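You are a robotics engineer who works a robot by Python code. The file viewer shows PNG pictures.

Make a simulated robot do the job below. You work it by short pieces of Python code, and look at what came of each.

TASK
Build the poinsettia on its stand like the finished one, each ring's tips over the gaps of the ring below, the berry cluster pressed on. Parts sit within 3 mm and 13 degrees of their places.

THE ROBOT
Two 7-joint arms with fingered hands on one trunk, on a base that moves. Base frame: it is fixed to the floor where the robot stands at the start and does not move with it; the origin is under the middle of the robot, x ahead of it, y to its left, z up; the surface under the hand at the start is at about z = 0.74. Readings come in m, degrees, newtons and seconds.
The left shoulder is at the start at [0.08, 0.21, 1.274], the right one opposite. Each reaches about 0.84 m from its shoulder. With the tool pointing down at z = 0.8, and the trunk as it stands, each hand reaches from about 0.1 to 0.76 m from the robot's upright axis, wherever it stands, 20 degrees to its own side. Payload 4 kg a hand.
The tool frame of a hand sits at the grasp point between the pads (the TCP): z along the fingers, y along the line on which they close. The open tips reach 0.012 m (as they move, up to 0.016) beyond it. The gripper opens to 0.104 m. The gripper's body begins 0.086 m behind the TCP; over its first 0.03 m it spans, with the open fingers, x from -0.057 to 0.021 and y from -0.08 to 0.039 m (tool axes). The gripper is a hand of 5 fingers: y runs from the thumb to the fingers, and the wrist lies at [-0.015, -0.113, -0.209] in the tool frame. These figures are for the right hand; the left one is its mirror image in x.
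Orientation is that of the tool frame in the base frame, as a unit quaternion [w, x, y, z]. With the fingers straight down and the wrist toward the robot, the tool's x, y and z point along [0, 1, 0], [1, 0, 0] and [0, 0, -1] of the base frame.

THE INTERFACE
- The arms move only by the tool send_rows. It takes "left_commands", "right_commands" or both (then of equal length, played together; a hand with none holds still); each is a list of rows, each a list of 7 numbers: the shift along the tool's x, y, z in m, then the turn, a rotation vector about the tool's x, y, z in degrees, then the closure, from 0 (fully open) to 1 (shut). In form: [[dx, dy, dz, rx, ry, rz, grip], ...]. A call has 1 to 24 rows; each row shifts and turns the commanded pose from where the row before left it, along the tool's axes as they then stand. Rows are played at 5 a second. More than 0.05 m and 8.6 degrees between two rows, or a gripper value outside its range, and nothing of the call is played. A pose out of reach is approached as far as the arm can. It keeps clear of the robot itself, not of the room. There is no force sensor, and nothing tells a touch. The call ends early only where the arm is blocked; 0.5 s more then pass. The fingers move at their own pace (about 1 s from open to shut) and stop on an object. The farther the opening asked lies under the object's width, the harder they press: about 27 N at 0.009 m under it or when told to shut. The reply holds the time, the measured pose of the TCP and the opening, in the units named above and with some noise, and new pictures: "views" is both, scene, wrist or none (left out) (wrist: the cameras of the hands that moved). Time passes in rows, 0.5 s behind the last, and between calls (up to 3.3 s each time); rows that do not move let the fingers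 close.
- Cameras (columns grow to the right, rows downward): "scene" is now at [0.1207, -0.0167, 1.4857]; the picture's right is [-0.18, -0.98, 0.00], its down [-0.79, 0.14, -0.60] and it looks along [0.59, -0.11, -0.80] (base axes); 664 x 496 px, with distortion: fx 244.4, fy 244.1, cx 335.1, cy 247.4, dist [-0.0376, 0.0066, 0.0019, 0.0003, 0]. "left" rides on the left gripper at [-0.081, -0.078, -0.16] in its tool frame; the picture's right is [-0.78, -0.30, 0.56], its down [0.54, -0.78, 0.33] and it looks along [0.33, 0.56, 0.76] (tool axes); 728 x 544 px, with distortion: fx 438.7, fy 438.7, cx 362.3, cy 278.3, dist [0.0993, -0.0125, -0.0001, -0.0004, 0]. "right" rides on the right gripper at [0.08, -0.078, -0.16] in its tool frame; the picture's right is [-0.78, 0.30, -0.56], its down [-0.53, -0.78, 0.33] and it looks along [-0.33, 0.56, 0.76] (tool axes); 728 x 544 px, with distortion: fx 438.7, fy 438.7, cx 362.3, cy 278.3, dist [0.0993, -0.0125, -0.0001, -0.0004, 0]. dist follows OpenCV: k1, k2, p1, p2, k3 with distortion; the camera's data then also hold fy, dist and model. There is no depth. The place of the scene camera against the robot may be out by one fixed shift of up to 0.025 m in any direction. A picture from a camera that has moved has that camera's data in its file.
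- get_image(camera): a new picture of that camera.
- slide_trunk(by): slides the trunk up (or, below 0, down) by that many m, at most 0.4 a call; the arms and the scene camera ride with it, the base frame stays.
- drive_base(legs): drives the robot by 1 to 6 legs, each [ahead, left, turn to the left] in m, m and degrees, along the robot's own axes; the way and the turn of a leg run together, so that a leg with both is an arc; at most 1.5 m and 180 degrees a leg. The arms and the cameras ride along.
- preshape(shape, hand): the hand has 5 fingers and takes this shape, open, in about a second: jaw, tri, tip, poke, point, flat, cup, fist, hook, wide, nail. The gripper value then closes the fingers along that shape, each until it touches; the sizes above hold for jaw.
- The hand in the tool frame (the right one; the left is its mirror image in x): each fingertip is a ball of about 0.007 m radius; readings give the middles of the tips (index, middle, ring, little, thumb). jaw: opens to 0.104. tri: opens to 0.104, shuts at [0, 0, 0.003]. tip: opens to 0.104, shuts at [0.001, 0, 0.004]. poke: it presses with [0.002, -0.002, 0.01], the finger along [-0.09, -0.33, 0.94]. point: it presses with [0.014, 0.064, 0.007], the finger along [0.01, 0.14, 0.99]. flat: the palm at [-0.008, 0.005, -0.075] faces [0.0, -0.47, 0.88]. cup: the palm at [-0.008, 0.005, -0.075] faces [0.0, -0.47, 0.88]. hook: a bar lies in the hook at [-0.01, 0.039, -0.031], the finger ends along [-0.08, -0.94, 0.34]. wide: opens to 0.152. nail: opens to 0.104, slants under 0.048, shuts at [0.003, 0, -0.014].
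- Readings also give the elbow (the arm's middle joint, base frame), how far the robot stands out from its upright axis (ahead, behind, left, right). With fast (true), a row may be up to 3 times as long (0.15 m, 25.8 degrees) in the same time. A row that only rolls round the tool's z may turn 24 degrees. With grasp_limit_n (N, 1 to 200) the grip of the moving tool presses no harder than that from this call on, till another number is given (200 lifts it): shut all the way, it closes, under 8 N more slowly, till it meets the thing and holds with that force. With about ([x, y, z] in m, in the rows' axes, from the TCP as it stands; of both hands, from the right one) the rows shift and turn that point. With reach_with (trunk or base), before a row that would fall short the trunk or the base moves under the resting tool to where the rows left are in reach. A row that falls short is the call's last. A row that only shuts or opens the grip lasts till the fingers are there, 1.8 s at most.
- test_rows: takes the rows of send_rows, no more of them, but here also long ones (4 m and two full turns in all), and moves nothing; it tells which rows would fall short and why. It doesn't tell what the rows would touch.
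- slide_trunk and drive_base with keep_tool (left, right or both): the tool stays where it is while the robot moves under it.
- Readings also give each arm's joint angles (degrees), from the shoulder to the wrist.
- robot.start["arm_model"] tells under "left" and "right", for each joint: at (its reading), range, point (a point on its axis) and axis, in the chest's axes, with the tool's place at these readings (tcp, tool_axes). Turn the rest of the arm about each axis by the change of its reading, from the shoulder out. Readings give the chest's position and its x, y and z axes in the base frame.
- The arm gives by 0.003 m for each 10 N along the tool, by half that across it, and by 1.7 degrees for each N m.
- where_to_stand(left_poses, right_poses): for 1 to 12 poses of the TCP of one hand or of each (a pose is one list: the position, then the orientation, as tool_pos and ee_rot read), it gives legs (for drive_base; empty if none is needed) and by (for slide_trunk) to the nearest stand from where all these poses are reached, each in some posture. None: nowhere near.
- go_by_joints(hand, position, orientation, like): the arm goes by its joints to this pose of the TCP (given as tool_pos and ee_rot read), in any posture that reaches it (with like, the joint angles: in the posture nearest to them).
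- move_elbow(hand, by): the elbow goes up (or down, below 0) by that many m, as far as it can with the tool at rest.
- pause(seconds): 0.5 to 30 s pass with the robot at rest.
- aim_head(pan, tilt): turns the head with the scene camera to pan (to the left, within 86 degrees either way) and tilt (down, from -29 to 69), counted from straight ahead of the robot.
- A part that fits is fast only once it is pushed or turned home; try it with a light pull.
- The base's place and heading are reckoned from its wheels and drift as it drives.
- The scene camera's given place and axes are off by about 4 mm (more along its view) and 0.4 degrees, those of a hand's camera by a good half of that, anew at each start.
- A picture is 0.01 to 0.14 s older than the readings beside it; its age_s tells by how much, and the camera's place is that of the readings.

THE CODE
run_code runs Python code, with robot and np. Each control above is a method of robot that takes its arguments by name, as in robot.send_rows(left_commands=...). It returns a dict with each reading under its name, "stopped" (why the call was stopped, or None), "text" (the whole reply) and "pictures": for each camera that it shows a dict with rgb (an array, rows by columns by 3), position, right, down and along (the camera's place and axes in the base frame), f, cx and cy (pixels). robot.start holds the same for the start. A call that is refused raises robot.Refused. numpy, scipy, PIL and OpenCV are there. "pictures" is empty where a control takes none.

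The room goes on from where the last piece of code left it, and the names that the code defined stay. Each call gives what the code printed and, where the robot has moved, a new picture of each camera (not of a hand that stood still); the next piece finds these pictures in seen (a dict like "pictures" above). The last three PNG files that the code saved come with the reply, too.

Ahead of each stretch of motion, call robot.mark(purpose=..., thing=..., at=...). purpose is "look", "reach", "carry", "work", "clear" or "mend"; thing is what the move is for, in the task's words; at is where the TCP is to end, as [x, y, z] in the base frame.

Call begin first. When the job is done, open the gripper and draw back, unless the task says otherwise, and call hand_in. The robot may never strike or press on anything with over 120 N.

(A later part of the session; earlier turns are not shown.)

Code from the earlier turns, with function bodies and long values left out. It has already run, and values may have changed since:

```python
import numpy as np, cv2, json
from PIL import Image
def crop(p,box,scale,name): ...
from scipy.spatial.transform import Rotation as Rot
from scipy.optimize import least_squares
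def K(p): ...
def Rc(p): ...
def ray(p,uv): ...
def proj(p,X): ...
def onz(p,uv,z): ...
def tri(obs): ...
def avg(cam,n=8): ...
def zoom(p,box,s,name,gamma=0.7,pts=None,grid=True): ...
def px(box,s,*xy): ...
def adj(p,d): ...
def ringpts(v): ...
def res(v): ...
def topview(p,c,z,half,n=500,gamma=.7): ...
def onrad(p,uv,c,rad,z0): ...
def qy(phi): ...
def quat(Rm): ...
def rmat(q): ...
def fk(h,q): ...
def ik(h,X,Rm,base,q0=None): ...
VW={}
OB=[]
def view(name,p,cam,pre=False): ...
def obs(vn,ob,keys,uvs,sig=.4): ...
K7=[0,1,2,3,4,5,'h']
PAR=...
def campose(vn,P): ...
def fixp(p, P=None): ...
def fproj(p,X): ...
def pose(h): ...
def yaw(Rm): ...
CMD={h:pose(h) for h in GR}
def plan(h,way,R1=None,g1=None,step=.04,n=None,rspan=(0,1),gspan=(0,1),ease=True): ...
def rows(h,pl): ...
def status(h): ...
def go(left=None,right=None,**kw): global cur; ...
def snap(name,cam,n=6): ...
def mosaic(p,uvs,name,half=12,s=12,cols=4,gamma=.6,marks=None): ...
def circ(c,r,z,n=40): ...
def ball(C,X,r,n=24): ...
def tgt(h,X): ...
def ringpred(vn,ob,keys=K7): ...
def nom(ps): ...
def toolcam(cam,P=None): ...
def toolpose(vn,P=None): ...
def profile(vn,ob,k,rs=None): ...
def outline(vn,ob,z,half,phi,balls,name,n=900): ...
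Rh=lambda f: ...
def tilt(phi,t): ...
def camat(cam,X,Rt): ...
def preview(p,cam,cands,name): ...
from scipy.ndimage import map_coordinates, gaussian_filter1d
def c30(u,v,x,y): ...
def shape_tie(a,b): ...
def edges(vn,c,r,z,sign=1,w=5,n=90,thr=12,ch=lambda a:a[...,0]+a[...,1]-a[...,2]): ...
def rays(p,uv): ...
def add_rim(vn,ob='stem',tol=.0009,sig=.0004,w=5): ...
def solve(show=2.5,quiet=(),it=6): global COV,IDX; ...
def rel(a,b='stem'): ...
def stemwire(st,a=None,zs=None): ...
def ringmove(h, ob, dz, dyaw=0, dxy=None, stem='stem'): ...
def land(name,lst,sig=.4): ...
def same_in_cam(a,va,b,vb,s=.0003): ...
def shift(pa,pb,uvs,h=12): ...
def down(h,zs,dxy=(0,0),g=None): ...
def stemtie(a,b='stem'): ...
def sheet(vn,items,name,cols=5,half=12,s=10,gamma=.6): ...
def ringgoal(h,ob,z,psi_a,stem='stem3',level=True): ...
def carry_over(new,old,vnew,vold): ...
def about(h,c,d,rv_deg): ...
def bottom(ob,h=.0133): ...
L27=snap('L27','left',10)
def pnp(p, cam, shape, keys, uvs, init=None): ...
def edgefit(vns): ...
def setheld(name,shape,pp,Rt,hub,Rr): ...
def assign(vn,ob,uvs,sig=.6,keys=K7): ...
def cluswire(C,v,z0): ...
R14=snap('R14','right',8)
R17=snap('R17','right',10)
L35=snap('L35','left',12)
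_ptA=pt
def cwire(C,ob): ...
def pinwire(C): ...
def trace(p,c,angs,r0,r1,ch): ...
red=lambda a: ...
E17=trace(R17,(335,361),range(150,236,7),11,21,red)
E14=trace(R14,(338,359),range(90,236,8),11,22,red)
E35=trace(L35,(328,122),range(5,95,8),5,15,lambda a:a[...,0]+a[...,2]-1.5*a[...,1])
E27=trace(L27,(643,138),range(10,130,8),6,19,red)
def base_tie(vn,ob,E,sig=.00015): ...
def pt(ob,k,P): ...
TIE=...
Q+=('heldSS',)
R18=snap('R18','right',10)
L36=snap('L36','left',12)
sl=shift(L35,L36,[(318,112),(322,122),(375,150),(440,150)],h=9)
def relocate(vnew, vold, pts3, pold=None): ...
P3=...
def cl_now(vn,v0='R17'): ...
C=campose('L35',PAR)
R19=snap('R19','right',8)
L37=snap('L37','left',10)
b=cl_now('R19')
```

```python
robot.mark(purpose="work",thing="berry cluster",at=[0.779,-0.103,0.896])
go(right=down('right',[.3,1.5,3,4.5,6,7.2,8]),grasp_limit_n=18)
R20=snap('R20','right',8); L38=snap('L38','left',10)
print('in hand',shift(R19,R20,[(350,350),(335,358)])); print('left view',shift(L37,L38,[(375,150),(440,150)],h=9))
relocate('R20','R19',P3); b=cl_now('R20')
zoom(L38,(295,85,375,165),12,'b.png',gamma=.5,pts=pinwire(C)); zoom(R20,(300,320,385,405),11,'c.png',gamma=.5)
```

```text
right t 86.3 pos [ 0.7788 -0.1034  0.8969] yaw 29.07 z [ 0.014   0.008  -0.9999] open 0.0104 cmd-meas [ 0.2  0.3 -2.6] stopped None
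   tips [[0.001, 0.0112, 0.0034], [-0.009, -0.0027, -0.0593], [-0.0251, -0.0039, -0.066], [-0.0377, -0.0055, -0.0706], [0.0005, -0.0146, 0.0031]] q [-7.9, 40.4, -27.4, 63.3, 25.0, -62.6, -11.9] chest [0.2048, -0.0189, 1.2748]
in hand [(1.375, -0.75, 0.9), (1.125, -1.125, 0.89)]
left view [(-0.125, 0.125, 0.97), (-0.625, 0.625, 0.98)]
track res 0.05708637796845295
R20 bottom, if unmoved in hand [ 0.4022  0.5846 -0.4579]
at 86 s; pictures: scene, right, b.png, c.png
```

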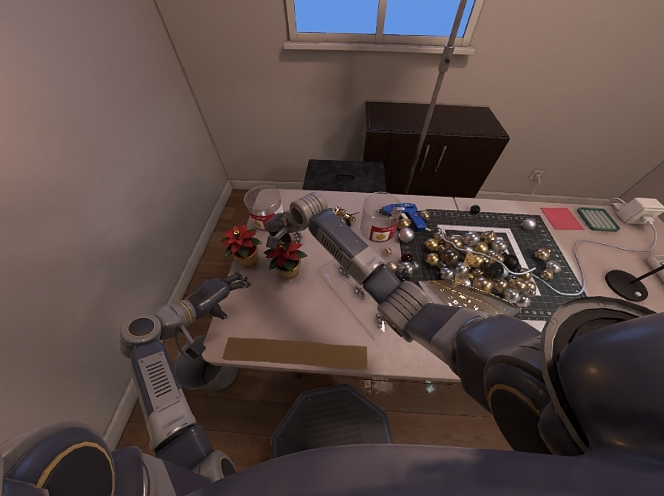

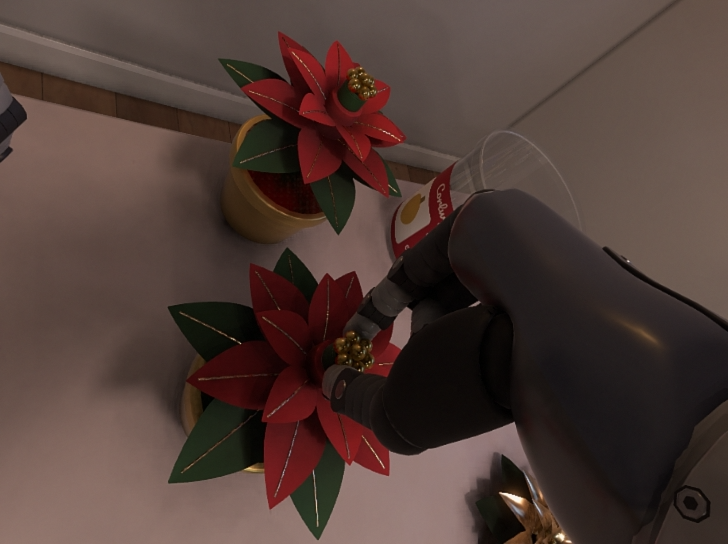

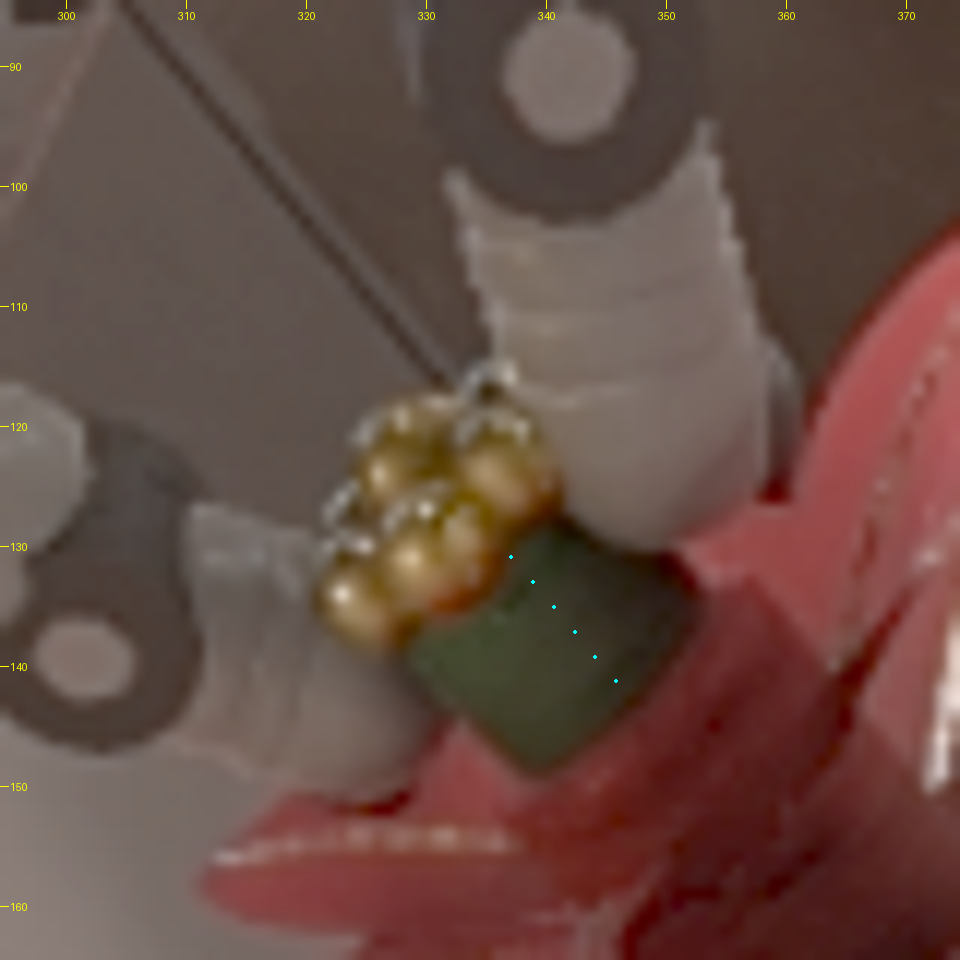

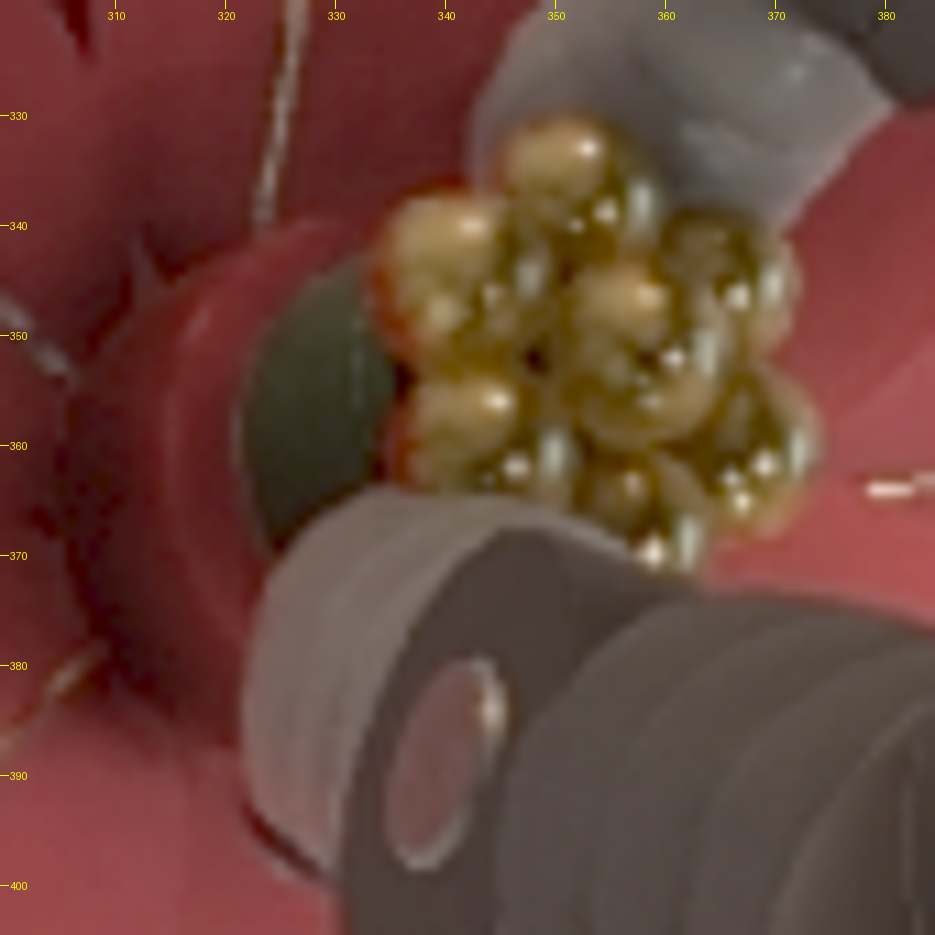

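```python
go(right=down('right',[1,2,3,3]))
R21=snap('R21','right',8); L39=snap('L39','left',10)
print('in hand',shift(R20,R21,[(351,349),(336,357)])); print('left view: cluster, cluster base, rings',shift(L38,L39,[(331,128),(338,143),(320,156),(375,150),(440,150),(402,205)],h=7))
relocate('R21','R20',P3); b=cl_now('R21')
zoom(L39,(295,85,375,165),12,'b.png',gamma=.5,pts=pinwire(C))
```

```text
right t 87.2 pos [ 0.7777 -0.1022  0.8957] yaw 29.07 z [ 0.0133  0.0107 -0.9999] open 0.0102 cmd-meas [ 1.3 -0.9 -4.4] stopped None
   tips [[0.001, 0.0112, 0.0034], [-0.009, -0.0027, -0.0593], [-0.0251, -0.0039, -0.066], [-0.0377, -0.0055, -0.0706], [0.0005, -0.0146, 0.0031]] q [-7.9, 40.3, -27.4, 63.0, 25.1, -62.3, -12.1] chest [0.2039, -0.0168, 1.2751]
in hand [(1.875, -0.25, 0.93), (1.5, -0.125, 0.93)]
left view: cluster, cluster base, rings [(0.375, -0.75, 0.88), (0.75, 0.625, 0.89), (-0.25, 0.125, 0.92), (-0.125, 0.75, 0.95), (0.0, 0.0, 0.99), (-0.25, -0.25, 1.0)]
track res 0.054577848274053056
R21 bottom, if unmoved in hand [ 0.4127  0.1501 -2.121 ]
at 87 s; pictures: scene, b.png
```

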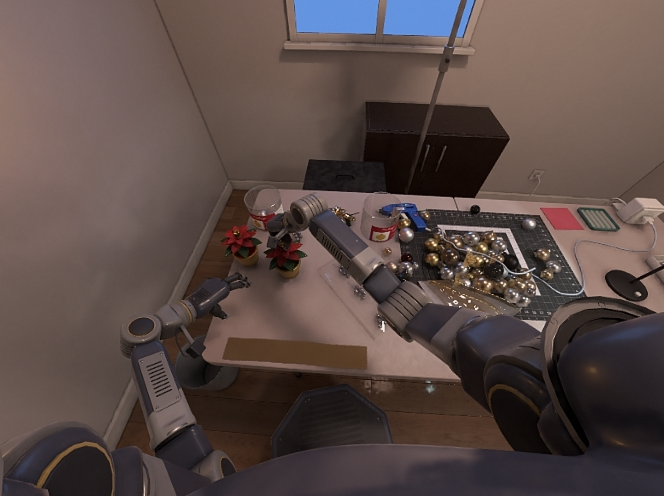

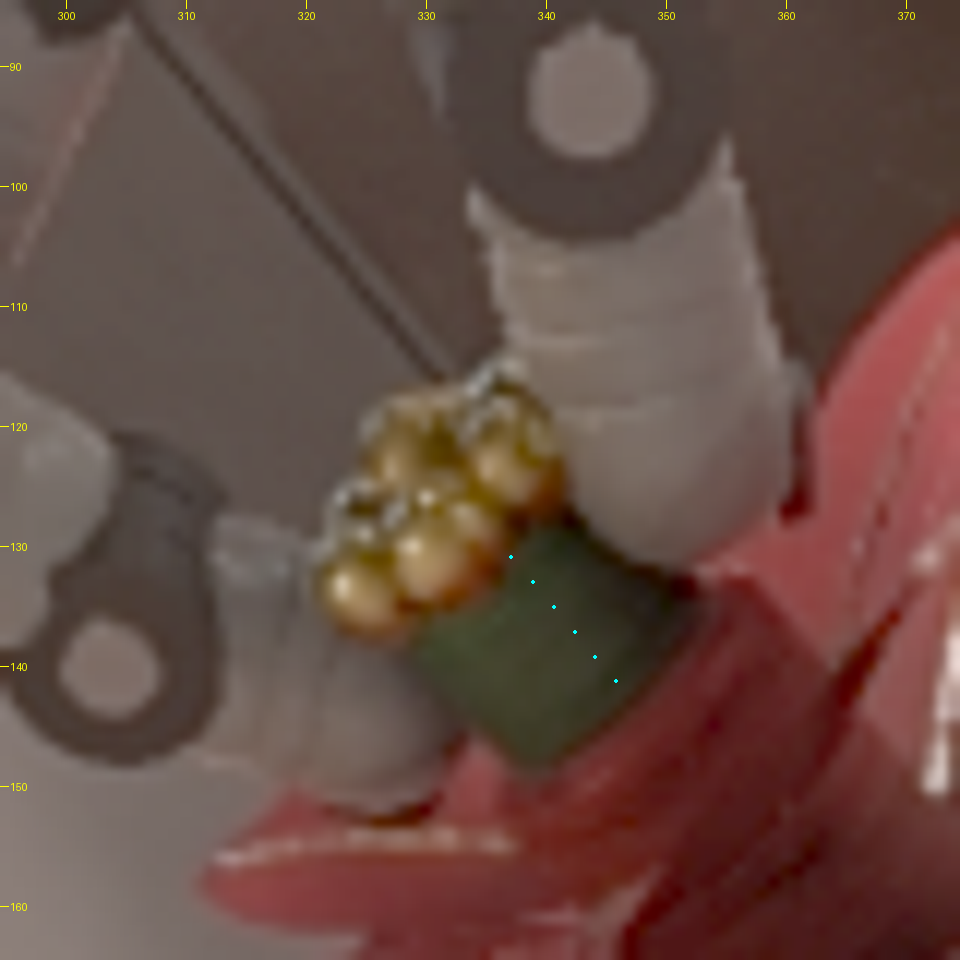

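```python
go(right=down('right',[-1.5,-3,-4.2,-5.2,-6.2,-7.2]),grasp_limit_n=2)
R22=snap('R22','right',8); L40=snap('L40','left',10)
print('in hand',shift(R21,R22,[(353,349),(337,357)])); print('left view: cluster, cluster base, rings, stem foot',shift(L39,L40,[(331,128),(338,143),(320,156),(375,150),(440,150),(402,205),(440,280)],h=7))
Image.fromarray(np.hstack([zoom(p,(305,100,370,165),9,None,gamma=.5) for p in (L39,L40)])).save('b.png')
```

```text
right t 88.9 pos [ 0.779  -0.102   0.8968] yaw 29.07 z [ 0.0075  0.0049 -1.    ] open 0.0114 cmd-meas [ 0.  -1.1  1.7] stopped None
   tips [[0.0008, 0.0117, 0.0039], [-0.0082, -0.0035, -0.0526], [-0.0258, -0.0063, -0.0598], [-0.0358, -0.0073, -0.066], [0.0005, -0.0159, 0.0027]] q [-8.0, 40.4, -27.4, 63.6, 24.9, -63.1, -11.7] chest [0.2051, -0.0195, 1.2742]
in hand [(-1.875, 3.875, 0.89), (-1.375, 4.25, 0.87)]
left view: cluster, cluster base, rings, stem foot [(1.0, -1.0, 0.83), (-1.25, -2.625, 0.82), (0.5, -0.875, 0.9), (0.5, -0.625, 0.94), (1.25, -0.75, 0.98), (0.75, -0.25, 1.0), (-0.125, -0.375, 1.0)]
at 89 s; pictures: scene, b.png
```

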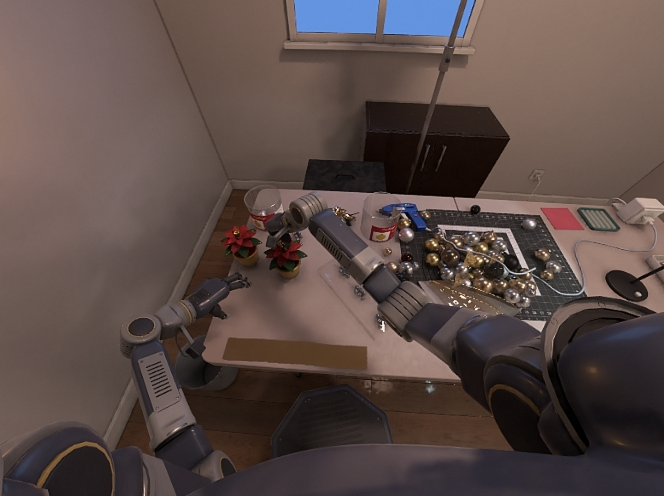

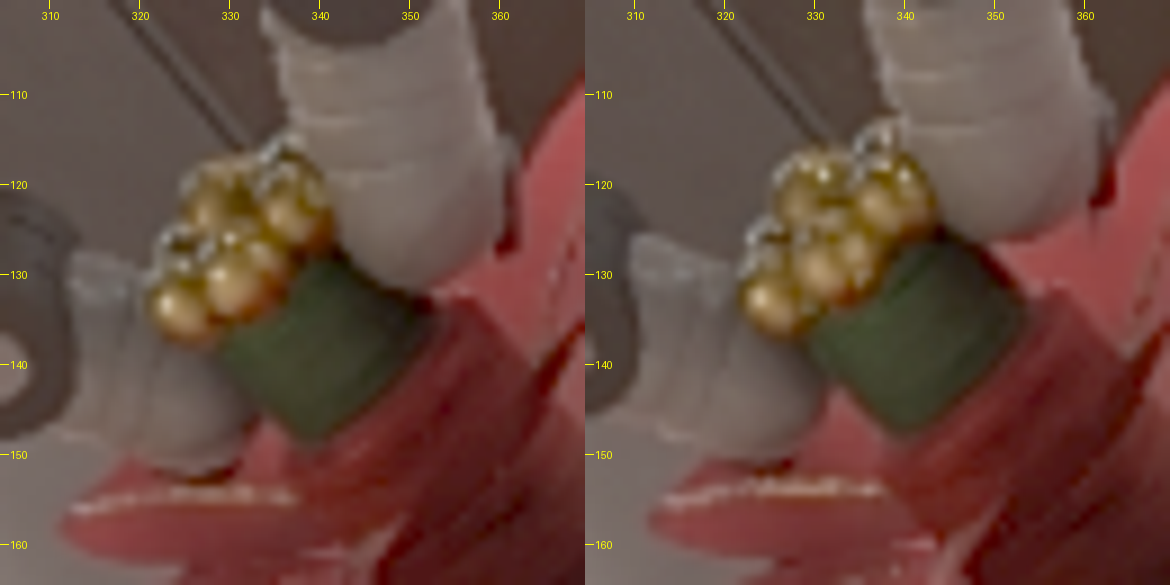

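```python
robot.mark(purpose="clear",thing="berry cluster",at=[0.76,-0.115,0.96])
p0,R0=CMD['right']; p1=p0+[0,0,-.001]
go(right=[(p1,R0,.85),(p1,R0,.7),(p1+[0,0,.003],R0,.55),(p1+[0,0,.014],R0,.4),(p1+[-.002,-.001,.03],R0,.25),(p1+[-.008,-.005,.046],R0,.1),(p1+[-.018,-.011,.058],R0,0)],grasp_limit_n=200)
R23=snap('R23','right',10); L41=snap('L41','left',12)
PAR['vR23']=np.zeros(6); PAR['vL41']=PAR['vL35'].copy()
for n,o in [('heldG9','heldGG'),('heldB9','heldBB'),('heldS99','heldSS')]: PAR[n]=PAR[o].copy()
PAR['heldC9']=PAR['heldC'].copy(); PAR['heldC9'][:2]=PAR['stem5'][:2]; PAR['heldC9'][2:4]-=.0137; PAR['heldC9'][6:]=0
aR23=sheet('R23',[('heldS99',k) for k in range(6)]+[('heldB9',k) for k in range(6)]+[('heldG9',k) for k in range(6)]+[('fin',k) for k in (2,4)],'a.png')
a41=sheet('L41',[('heldS99',k) for k in (0,1,2,5)]+[('heldB9',k) for k in (0,4,5)]+[('heldG9',k) for k in (1,2,3)]+[('berryW2','c'),('berryG1','c'),('berryG3','c')],'b.png')
zoom(L41,(290,80,460,240),6,'c.png',gamma=.5)
```

```text
right t 91.4 pos [ 0.7597 -0.1139  0.955 ] yaw 29.07 z [ 0.0123  0.009  -0.9999] open 0.094 cmd-meas [ 1.3 -0.2  0.5] stopped None
   tips [[-0.0006, 0.0557, 0.003], [-0.0093, -0.0043, -0.0462], [-0.0245, -0.0072, -0.0548], [-0.0366, -0.0077, -0.0621], [-0.0003, -0.0586, 0.0007]] q [-5.6, 41.0, -26.6, 74.6, 24.8, -74.1, -9.7] chest [0.2042, -0.0196, 1.2753]
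R23 [(0, ('heldS99', 0)), (1, ('heldS99', 1)), (2, ('heldS99', 2)), (3, ('heldS99', 3)), (4, ('heldS99', 4)), (5, ('heldS99', 5)), (6, ('heldB9', 0)), (7, ('heldB9', 1)), (8, ('heldB9', 2)), (9, ('heldB9', 3)), (10, ('heldB9', 4)), (11, ('heldB9', 5)), (12, ('heldG9', 0)), (13, ('heldG9', 1)), (14, ('heldG9', 2)), (15, ('heldG9', 3)), (16, ('heldG9', 4)), (17, ('heldG9', 5)), (18, ('fin', 2)), (19, ('fin', 4))]
L41 [(0, ('heldS99', 0)), (1, ('heldS99', 1)), (2, ('heldS99', 2)), (3, ('heldS99', 5)), (4, ('heldB9', 0)), (5, ('heldB9', 4)), (6, ('heldB9', 5)), (7, ('heldG9', 1)), (8, ('heldG9', 2)), (9, ('heldG9', 3)), (10, ('berryW2', 'c')), (11, ('berryG1', 'c')), (12, ('berryG3', 'c'))]
at 93 s; pictures: scene, right, a.png, b.png, c.png
```

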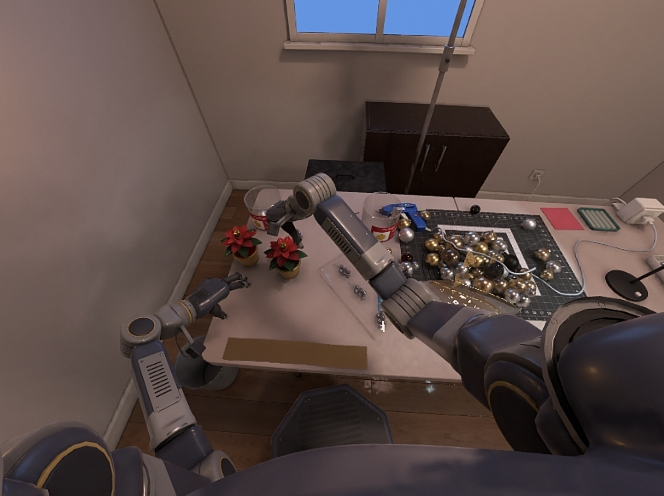

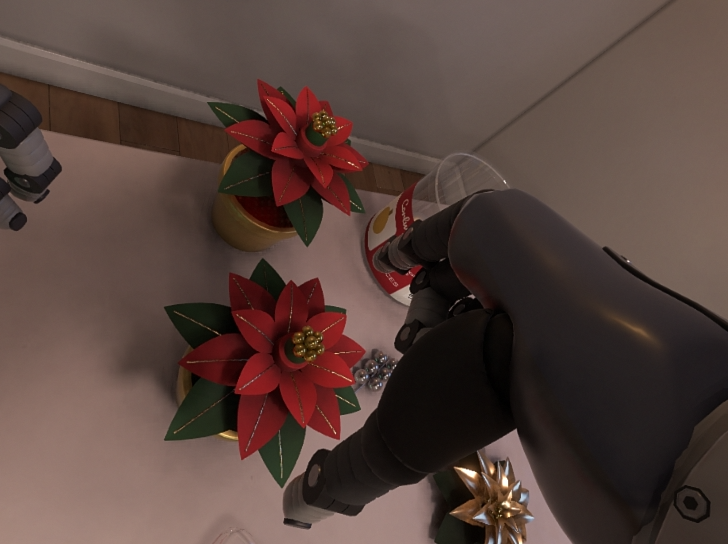

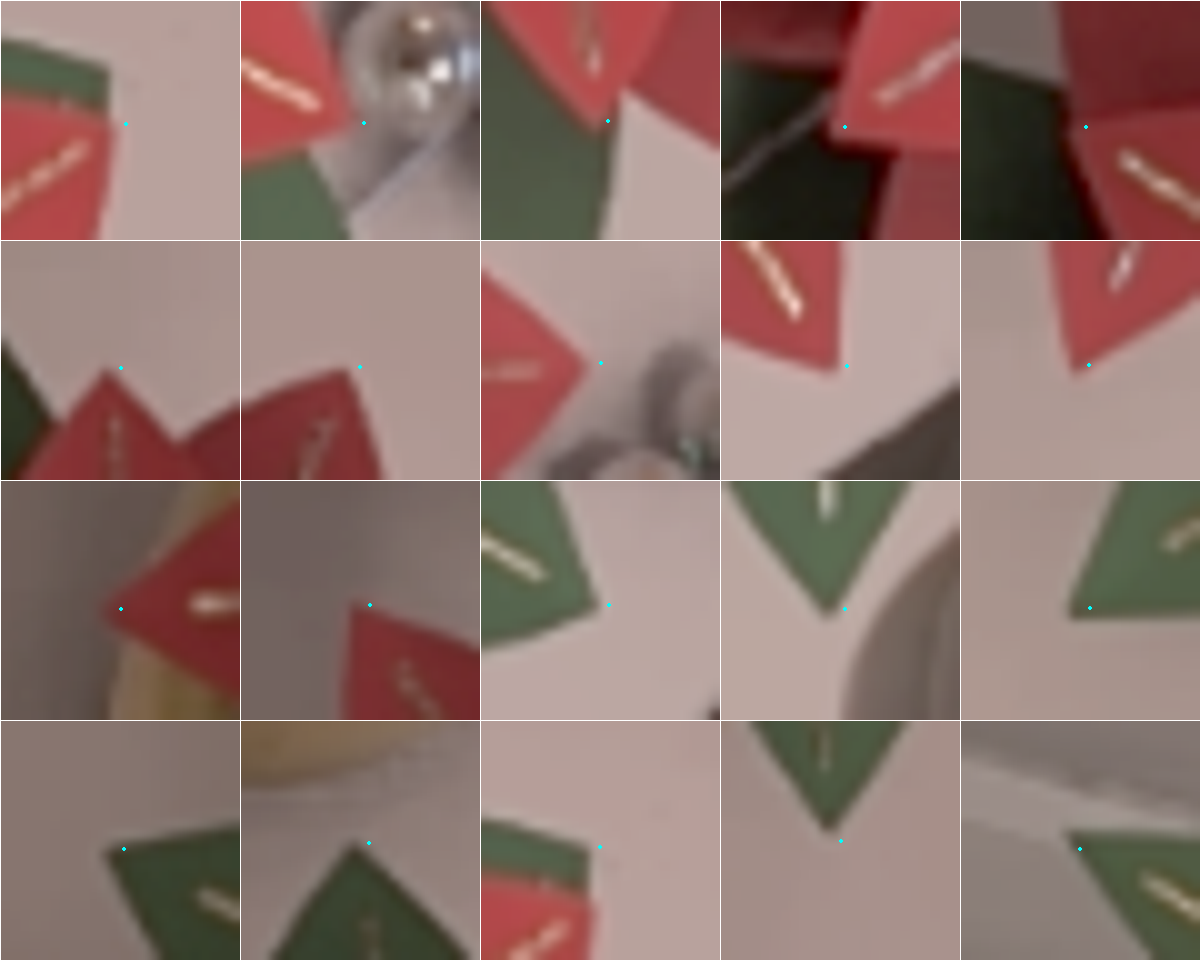

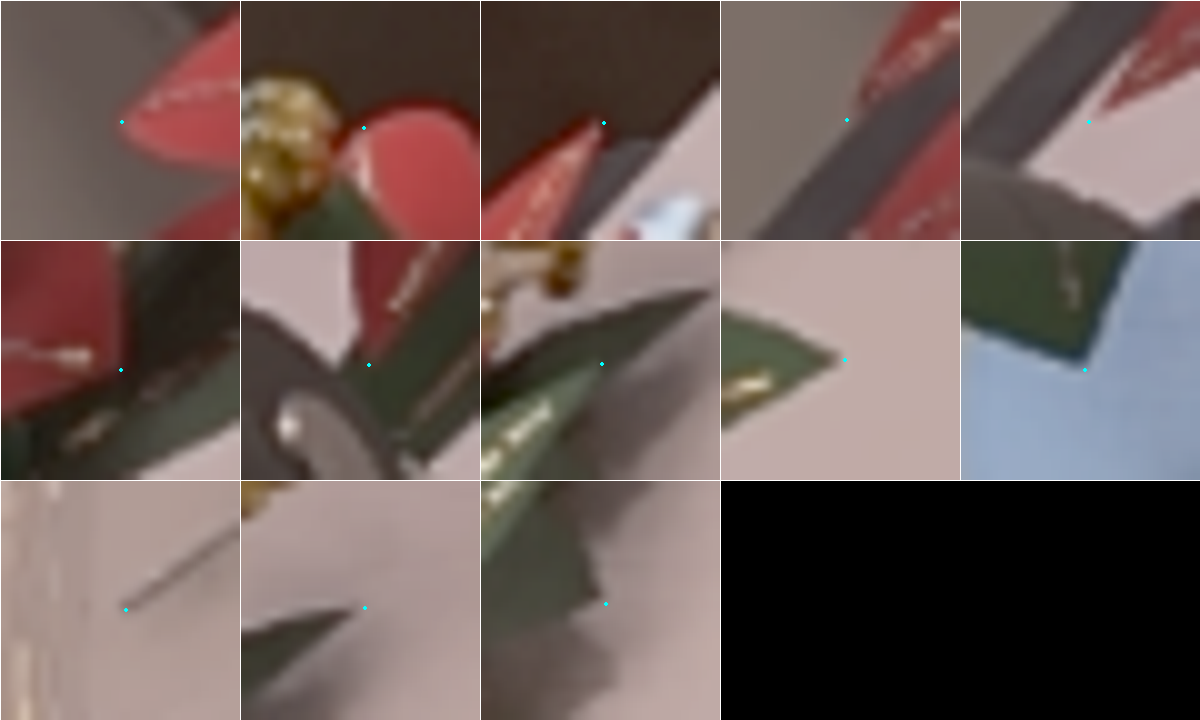

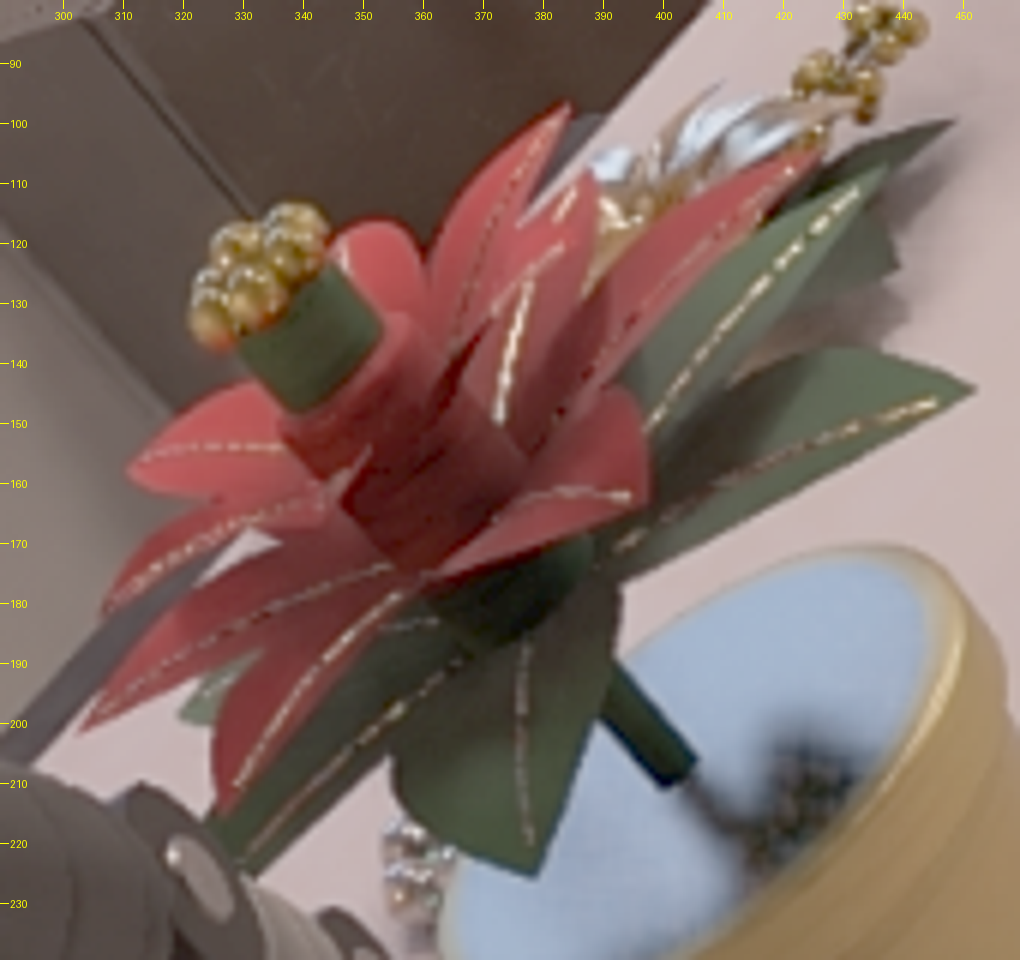

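```python
aR23((117,125),(354,127),(594,137),(826,137),(1067,126),(107,367),(347,366),(591,368),(837,378),(1073,380),(97,612),(353,599),(601,608),(830,622),(1066,620),(102,850),(353,843),(592,851),(827,836),(1063,828))
a41((120,122),(608,117),(846,119),(1092,122),(122,368),(364,368),(603,360),(843,358),(1083,369),(122,611),(362,608),(603,604),sig=.45)
f=PAR['fin']
PAR['finB']=np.array([f[0],f[1],.8645,.8667,.0622,f[5]+np.pi/6]); PAR['finS']=np.array([f[0],f[1],.882,.8808,.0442,f[5]])
PAR['clusF'][2:4]=[.896,.8995]
aF1=sheet('R23',[('finB',k) for k in range(6)]+[('finS',k) for k in range(6)],'a.png',cols=6,half=10)
aF2=sheet('R10',[('finB',k) for k in range(6)]+[('finS',k) for k in range(6)],'b.png',cols=6,half=10)
C=campose('R23',PAR)
a=zoom(C,(272,315,332,375),9,None,gamma=.5,pts=fproj(C,np.array([pt('heldC9',k,PAR) for k in K7])));b=zoom(C,(293,100,353,160),9,None,gamma=.5,pts=fproj(C,np.array([pt('clusF',k,PAR) for k in K7])))
C=campose('L41',PAR); c_=zoom(C,(310,100,370,160),9,None,gamma=.5,pts=cwire(C,'heldC9'))
C=campose('R17',PAR); d_=zoom(C,(316,75,376,135),9,None,gamma=.5,pts=fproj(C,np.array([pt('clusF',k,PAR) for k in K7])))
Image.fromarray(np.vstack([np.hstack([a,b]),np.hstack([c_,d_])])).save('c.png')
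```

```text
R23 [(0, ('finB', 0)), (1, ('finB', 1)), (2, ('finB', 2)), (3, ('finB', 3)), (4, ('finB', 4)), (5, ('finB', 5)), (6, ('finS', 0)), (7, ('finS', 1)), (8, ('finS', 2)), (9, ('finS', 3)), (10, ('finS', 4)), (11, ('finS', 5))]
R10 [(0, ('finB', 1)), (1, ('finB', 2)), (2, ('finB', 3)), (3, ('finS', 0)), (4, ('finS', 1)), (5, ('finS', 2)), (6, ('finS', 3))]
at 93 s; pictures: a.png, b.png, c.png
```

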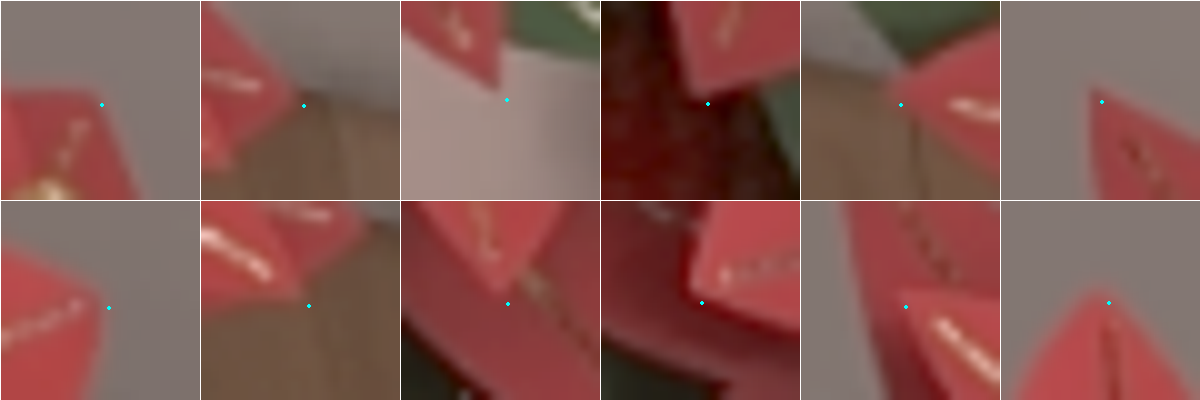

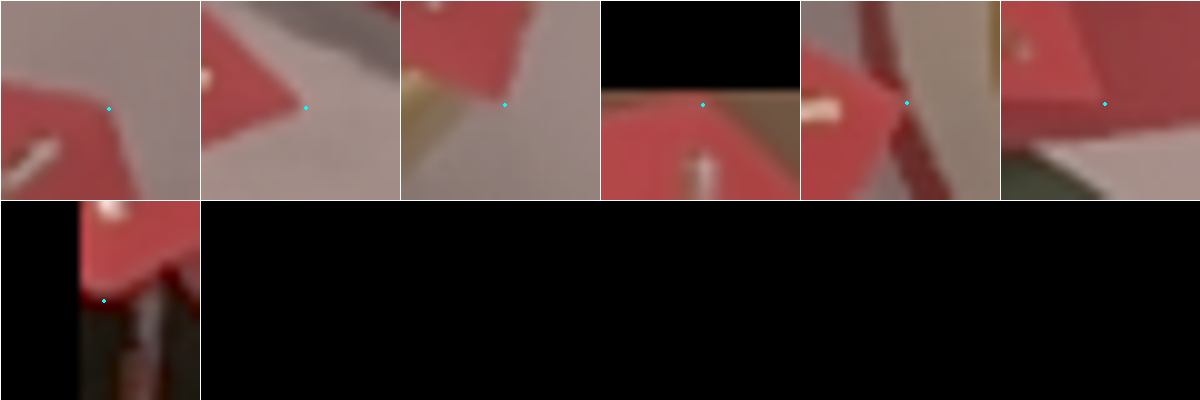

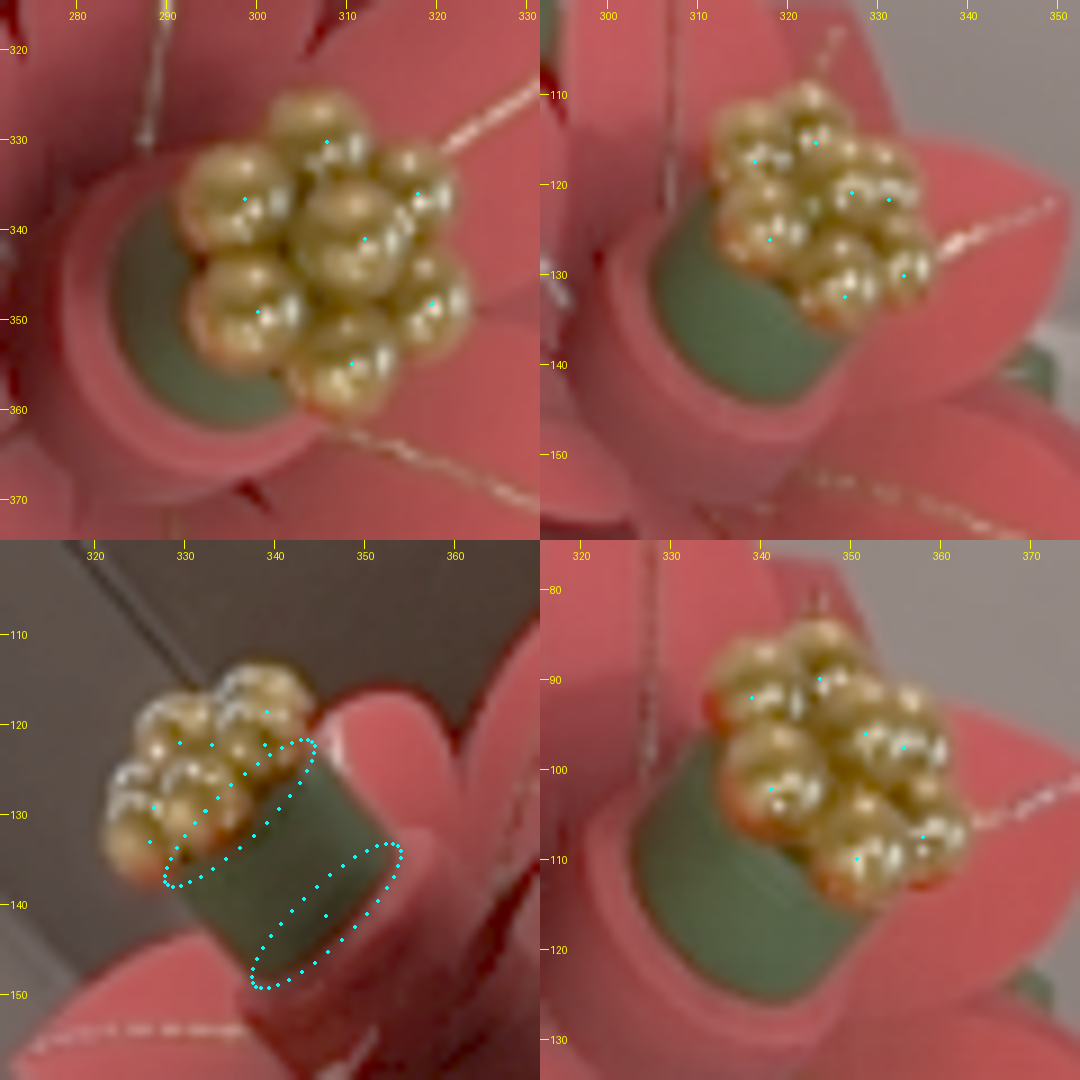

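```python
aF1((99,92),(298,98),(498,93),(697,98),(883,94),(1090,85),(103,294),(304,296),(501,298),(692,293),(897,286),(1102,283),sig=.45)
aF2((110,105),(308,106),(503,106),(907,101),(1108,102),sig=.5)
assign('R23','heldC9',px((272,315),9,(317,141),(408,193),(422,307),(342,366),(245,315),(236,199),(351,238)),.6)
assign('L41','heldC9',[(326.0,132.5),(332.3,128.5),(338.4,121.5)],.7,keys=[2,3,4])
assign('R23','clusF',px((293,100),9,(273,130),(338,190),(360,264),(302,285),(225,231),(216,151),(300,185)),.8)
assign('R17','clusF',px((316,75),9,(282,130),(360,195),(380,290),(320,312),(232,242),(215,150),(315,190)),.8)
assign('R10','clusF',[(31,63.7),(31,80.3),(8,83.5),(8,58.5)],1.)
TIE+=[shape_tie('heldS99','small'),shape_tie('heldB9','big'),shape_tie('heldG9','green'),shape_tie('finB','big'),shape_tie('finS','small'),shape_tie('heldC9','clus'),lambda P:P['heldC9'][6:8]/.02,lambda P:(P['vL41']-P['vL35'])/np.repeat([.0003,.001],3)]
solve(quiet=list(PAR),show=3.5)
gh=PAR['green'][3]-PAR['green'][2]; fz=[PAR['fin'][2]+gh,PAR['finB'][3],PAR['finS'][3],PAR['clusF'][2]]
for n,o,fo,z in zip(['green','large','small','berries'],['heldG9','heldB9','heldS99','heldC9'],['fin','finB','finS','clusF'],fz):
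    v=PAR[o]; zz=v[2] if n=='berries' else v[3]
    print(n,'z mine %.4f finished %.4f'%(zz,z),'off axis mm',np.round((v[:2]-PAR['heldG9'][:2])*1000,1),'turn mod 60: mine %.1f finished %.1f'%((np.degrees(v[5])+15)%60-15,(np.degrees(PAR[fo][5])+15)%60-15),'tilt',np.round(np.degrees(v[6:8]),1))
print('stand moved mm',(PAR['heldG9'][:2]-PAR['stem'][:2])*1000)
robot.mark(purpose="clear",thing="poinsettia",at=[0.58,-0.26,1.0])
plR=plan('right',[[.58,-.26,1.0]],qy(0),n=10); plL=plan('left',[[.6,.14,.95]],tilt(-35,-10),0,n=10)
print(robot.test_rows(left_commands=rows('left',plL),right_commands=rows('right',plR))['text'])
go(left=plL,right=plR)
zoom(avg('scene',8),(205,180,405,330),5,'a.png')
```

```text
R23 4 [1.1 0.1]
R23 5 [1.1 0.2]
R23 0 [ 1.1 -0.3]
R23 1 [ 1.1 -0.2]
R23 2 [ 1.4 -0.4]
R23 3 [ 1. -0.]
R23 h [1.6 0.1]
L41 4 [0.1 0.5]
L41 3 [-0.   1.1]
L41 2 [0.5 0.8]
R23 5 [0.3 1.4]
R23 0 [1.2 1.1]
R23 1 [0.5 1.3]
R23 2 [0.4 1.3]
R23 3 [0.6 1. ]
R23 4 [-0.1  1.2]
R23 h [1.3 0.8]
R17 5 [-0.2  1. ]
R17 0 [0.4 1.5]
R17 1 [0.3 0.8]
R17 2 [-0.3  0.7]
R17 3 [-0.2  0.8]
R17 4 [-0.3  0.9]
R17 h [1.2 0.4]
R10 1 [1.1 1.5]
R10 2 [0.7 1.5]
R10 3 [-1.3  0.1]
R10 h [-0.8  0.4]
chi2 1028.0 1439
  res ('R17', 'heldC', 1) [-0.4704  1.9799]
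green z mine 0.8529 finished 0.8526 off axis mm [0. 0.] turn mod 60: mine 0.1 finished 2.1 tilt [0.  0.2]
large z mine 0.8669 finished 0.8667 off axis mm [-0.  0.] turn mod 60: mine 30.4 finished 32.1 tilt [0.1 0.2]
small z mine 0.8811 finished 0.8811 off axis mm [-0.5  0.5] turn mod 60: mine -1.1 finished 2.2 tilt [0.2 0.1]
berries z mine 0.8966 finished 0.8963 off axis mm [-0.3  0.4] turn mod 60: mine 0.2 finished 3.8 tilt [-0.  0.]
stand moved mm [ 0.0885 -0.4833]
every row is in reach
left fingertips at the last pose, as now bent (base frame): [[0.637, 0.104, 0.955], [0.647, 0.119, 0.956], [0.6, 0.171, 1.005], [0.606, 0.182, 1.01], [0.557, 0.17, 0.938]]
right fingertips at the last pose, as now bent (base frame): [[0.635, -0.26, 0.998], [0.575, -0.269, 1.048], [0.572, -0.285, 1.056], [0.571, -0.296, 1.063], [0.52, -0.26, 0.999]]
left t 95.1 pos [0.6005 0.1415 0.9514] yaw -35.00 z [ 0.1415 -0.1037 -0.9845] open 0.1015 cmd-meas [-0.5 -1.5 -1.4] stopped None
   tips [[-0.009, 0.0576, 0.0033], [0.009, 0.0584, 0.0038], [0.0251, -0.0065, -0.0545], [0.0371, -0.0079, -0.0624], [0.0004, -0.0586, 0.0019]] q [16.9, -14.3, 19.6, 129.5, 42.2, -85.2, -47.2] chest [0.2029, -0.0189, 1.2747]
right t 95.1 pos [ 0.5795 -0.2597  1.0016] yaw 0.00 z [-0.0042  0.0014 -1.    ] open 0.0965 cmd-meas [ 0.5 -0.3 -1.6] stopped None
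   tips [[-0.0006, 0.0557, 0.003], [-0.0093, -0.0043, -0.0462], [-0.0245, -0.0072, -0.0548], [-0.0366, -0.0077, -0.0621], [-0.0002, -0.0596, 0.0019]] q [12.6, 13.7, -20.6, 123.9, 8.2, -99.7, -1.1] chest [0.2029, -0.0189, 1.2747]
at 95 s; pictures: scene, right, left, a.png
```

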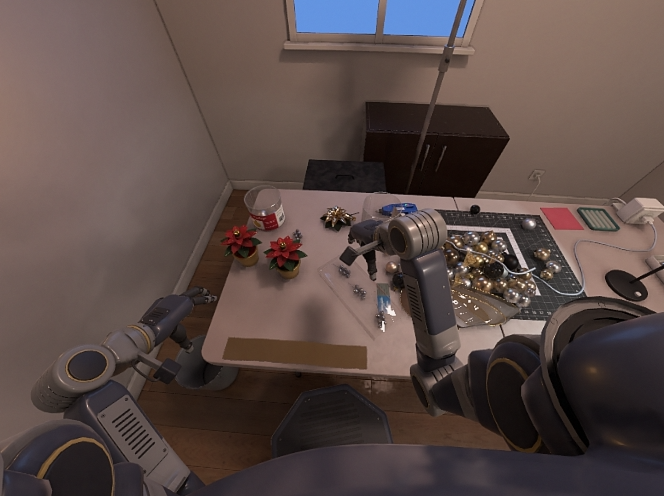

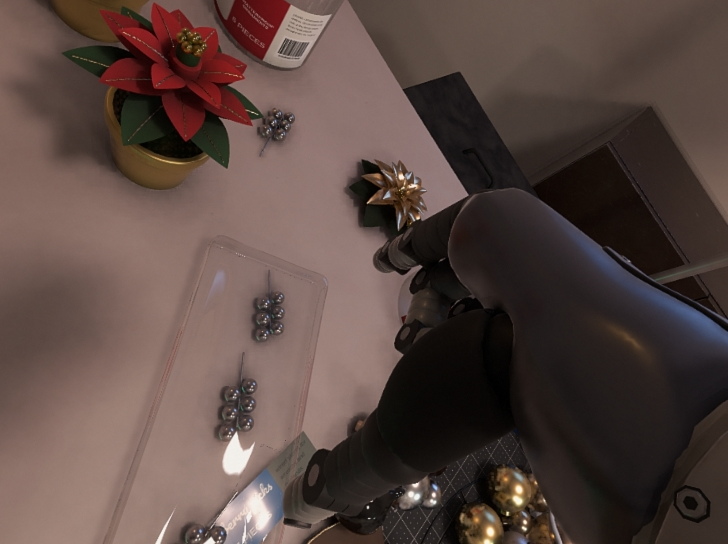

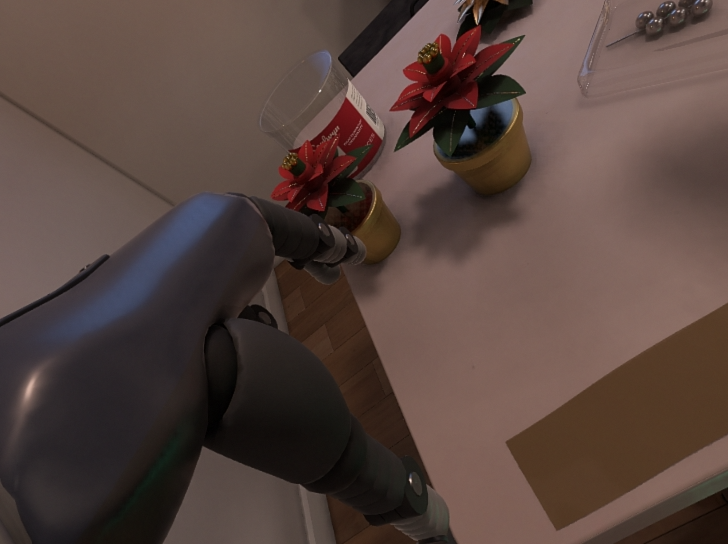

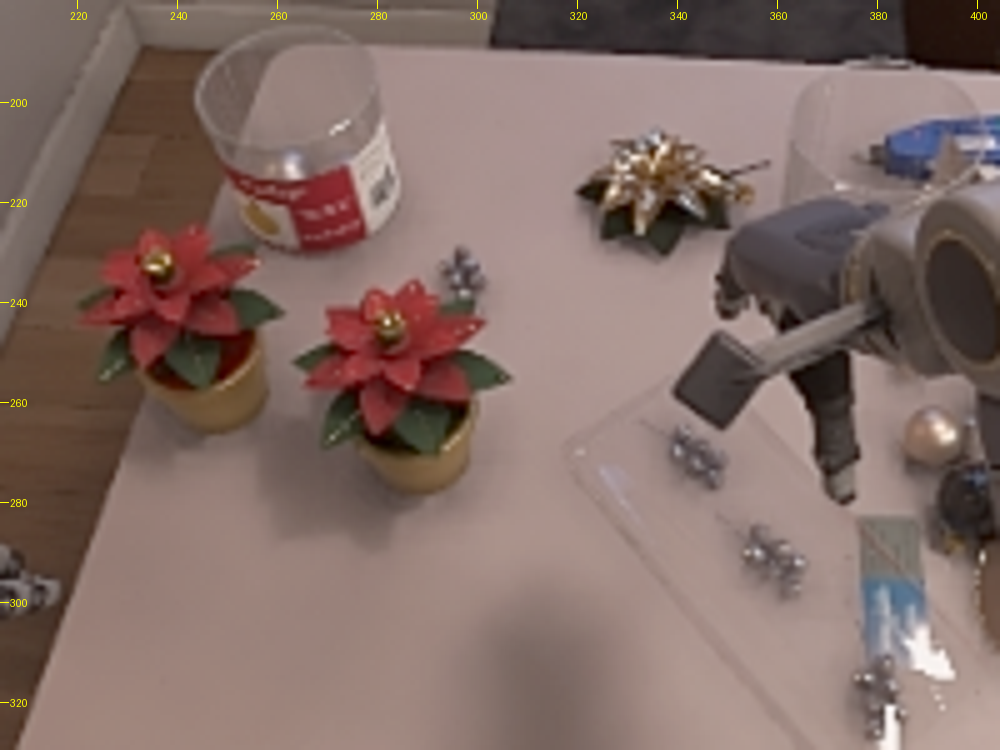

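Request:
hand_in()

```text
Handed in.
```

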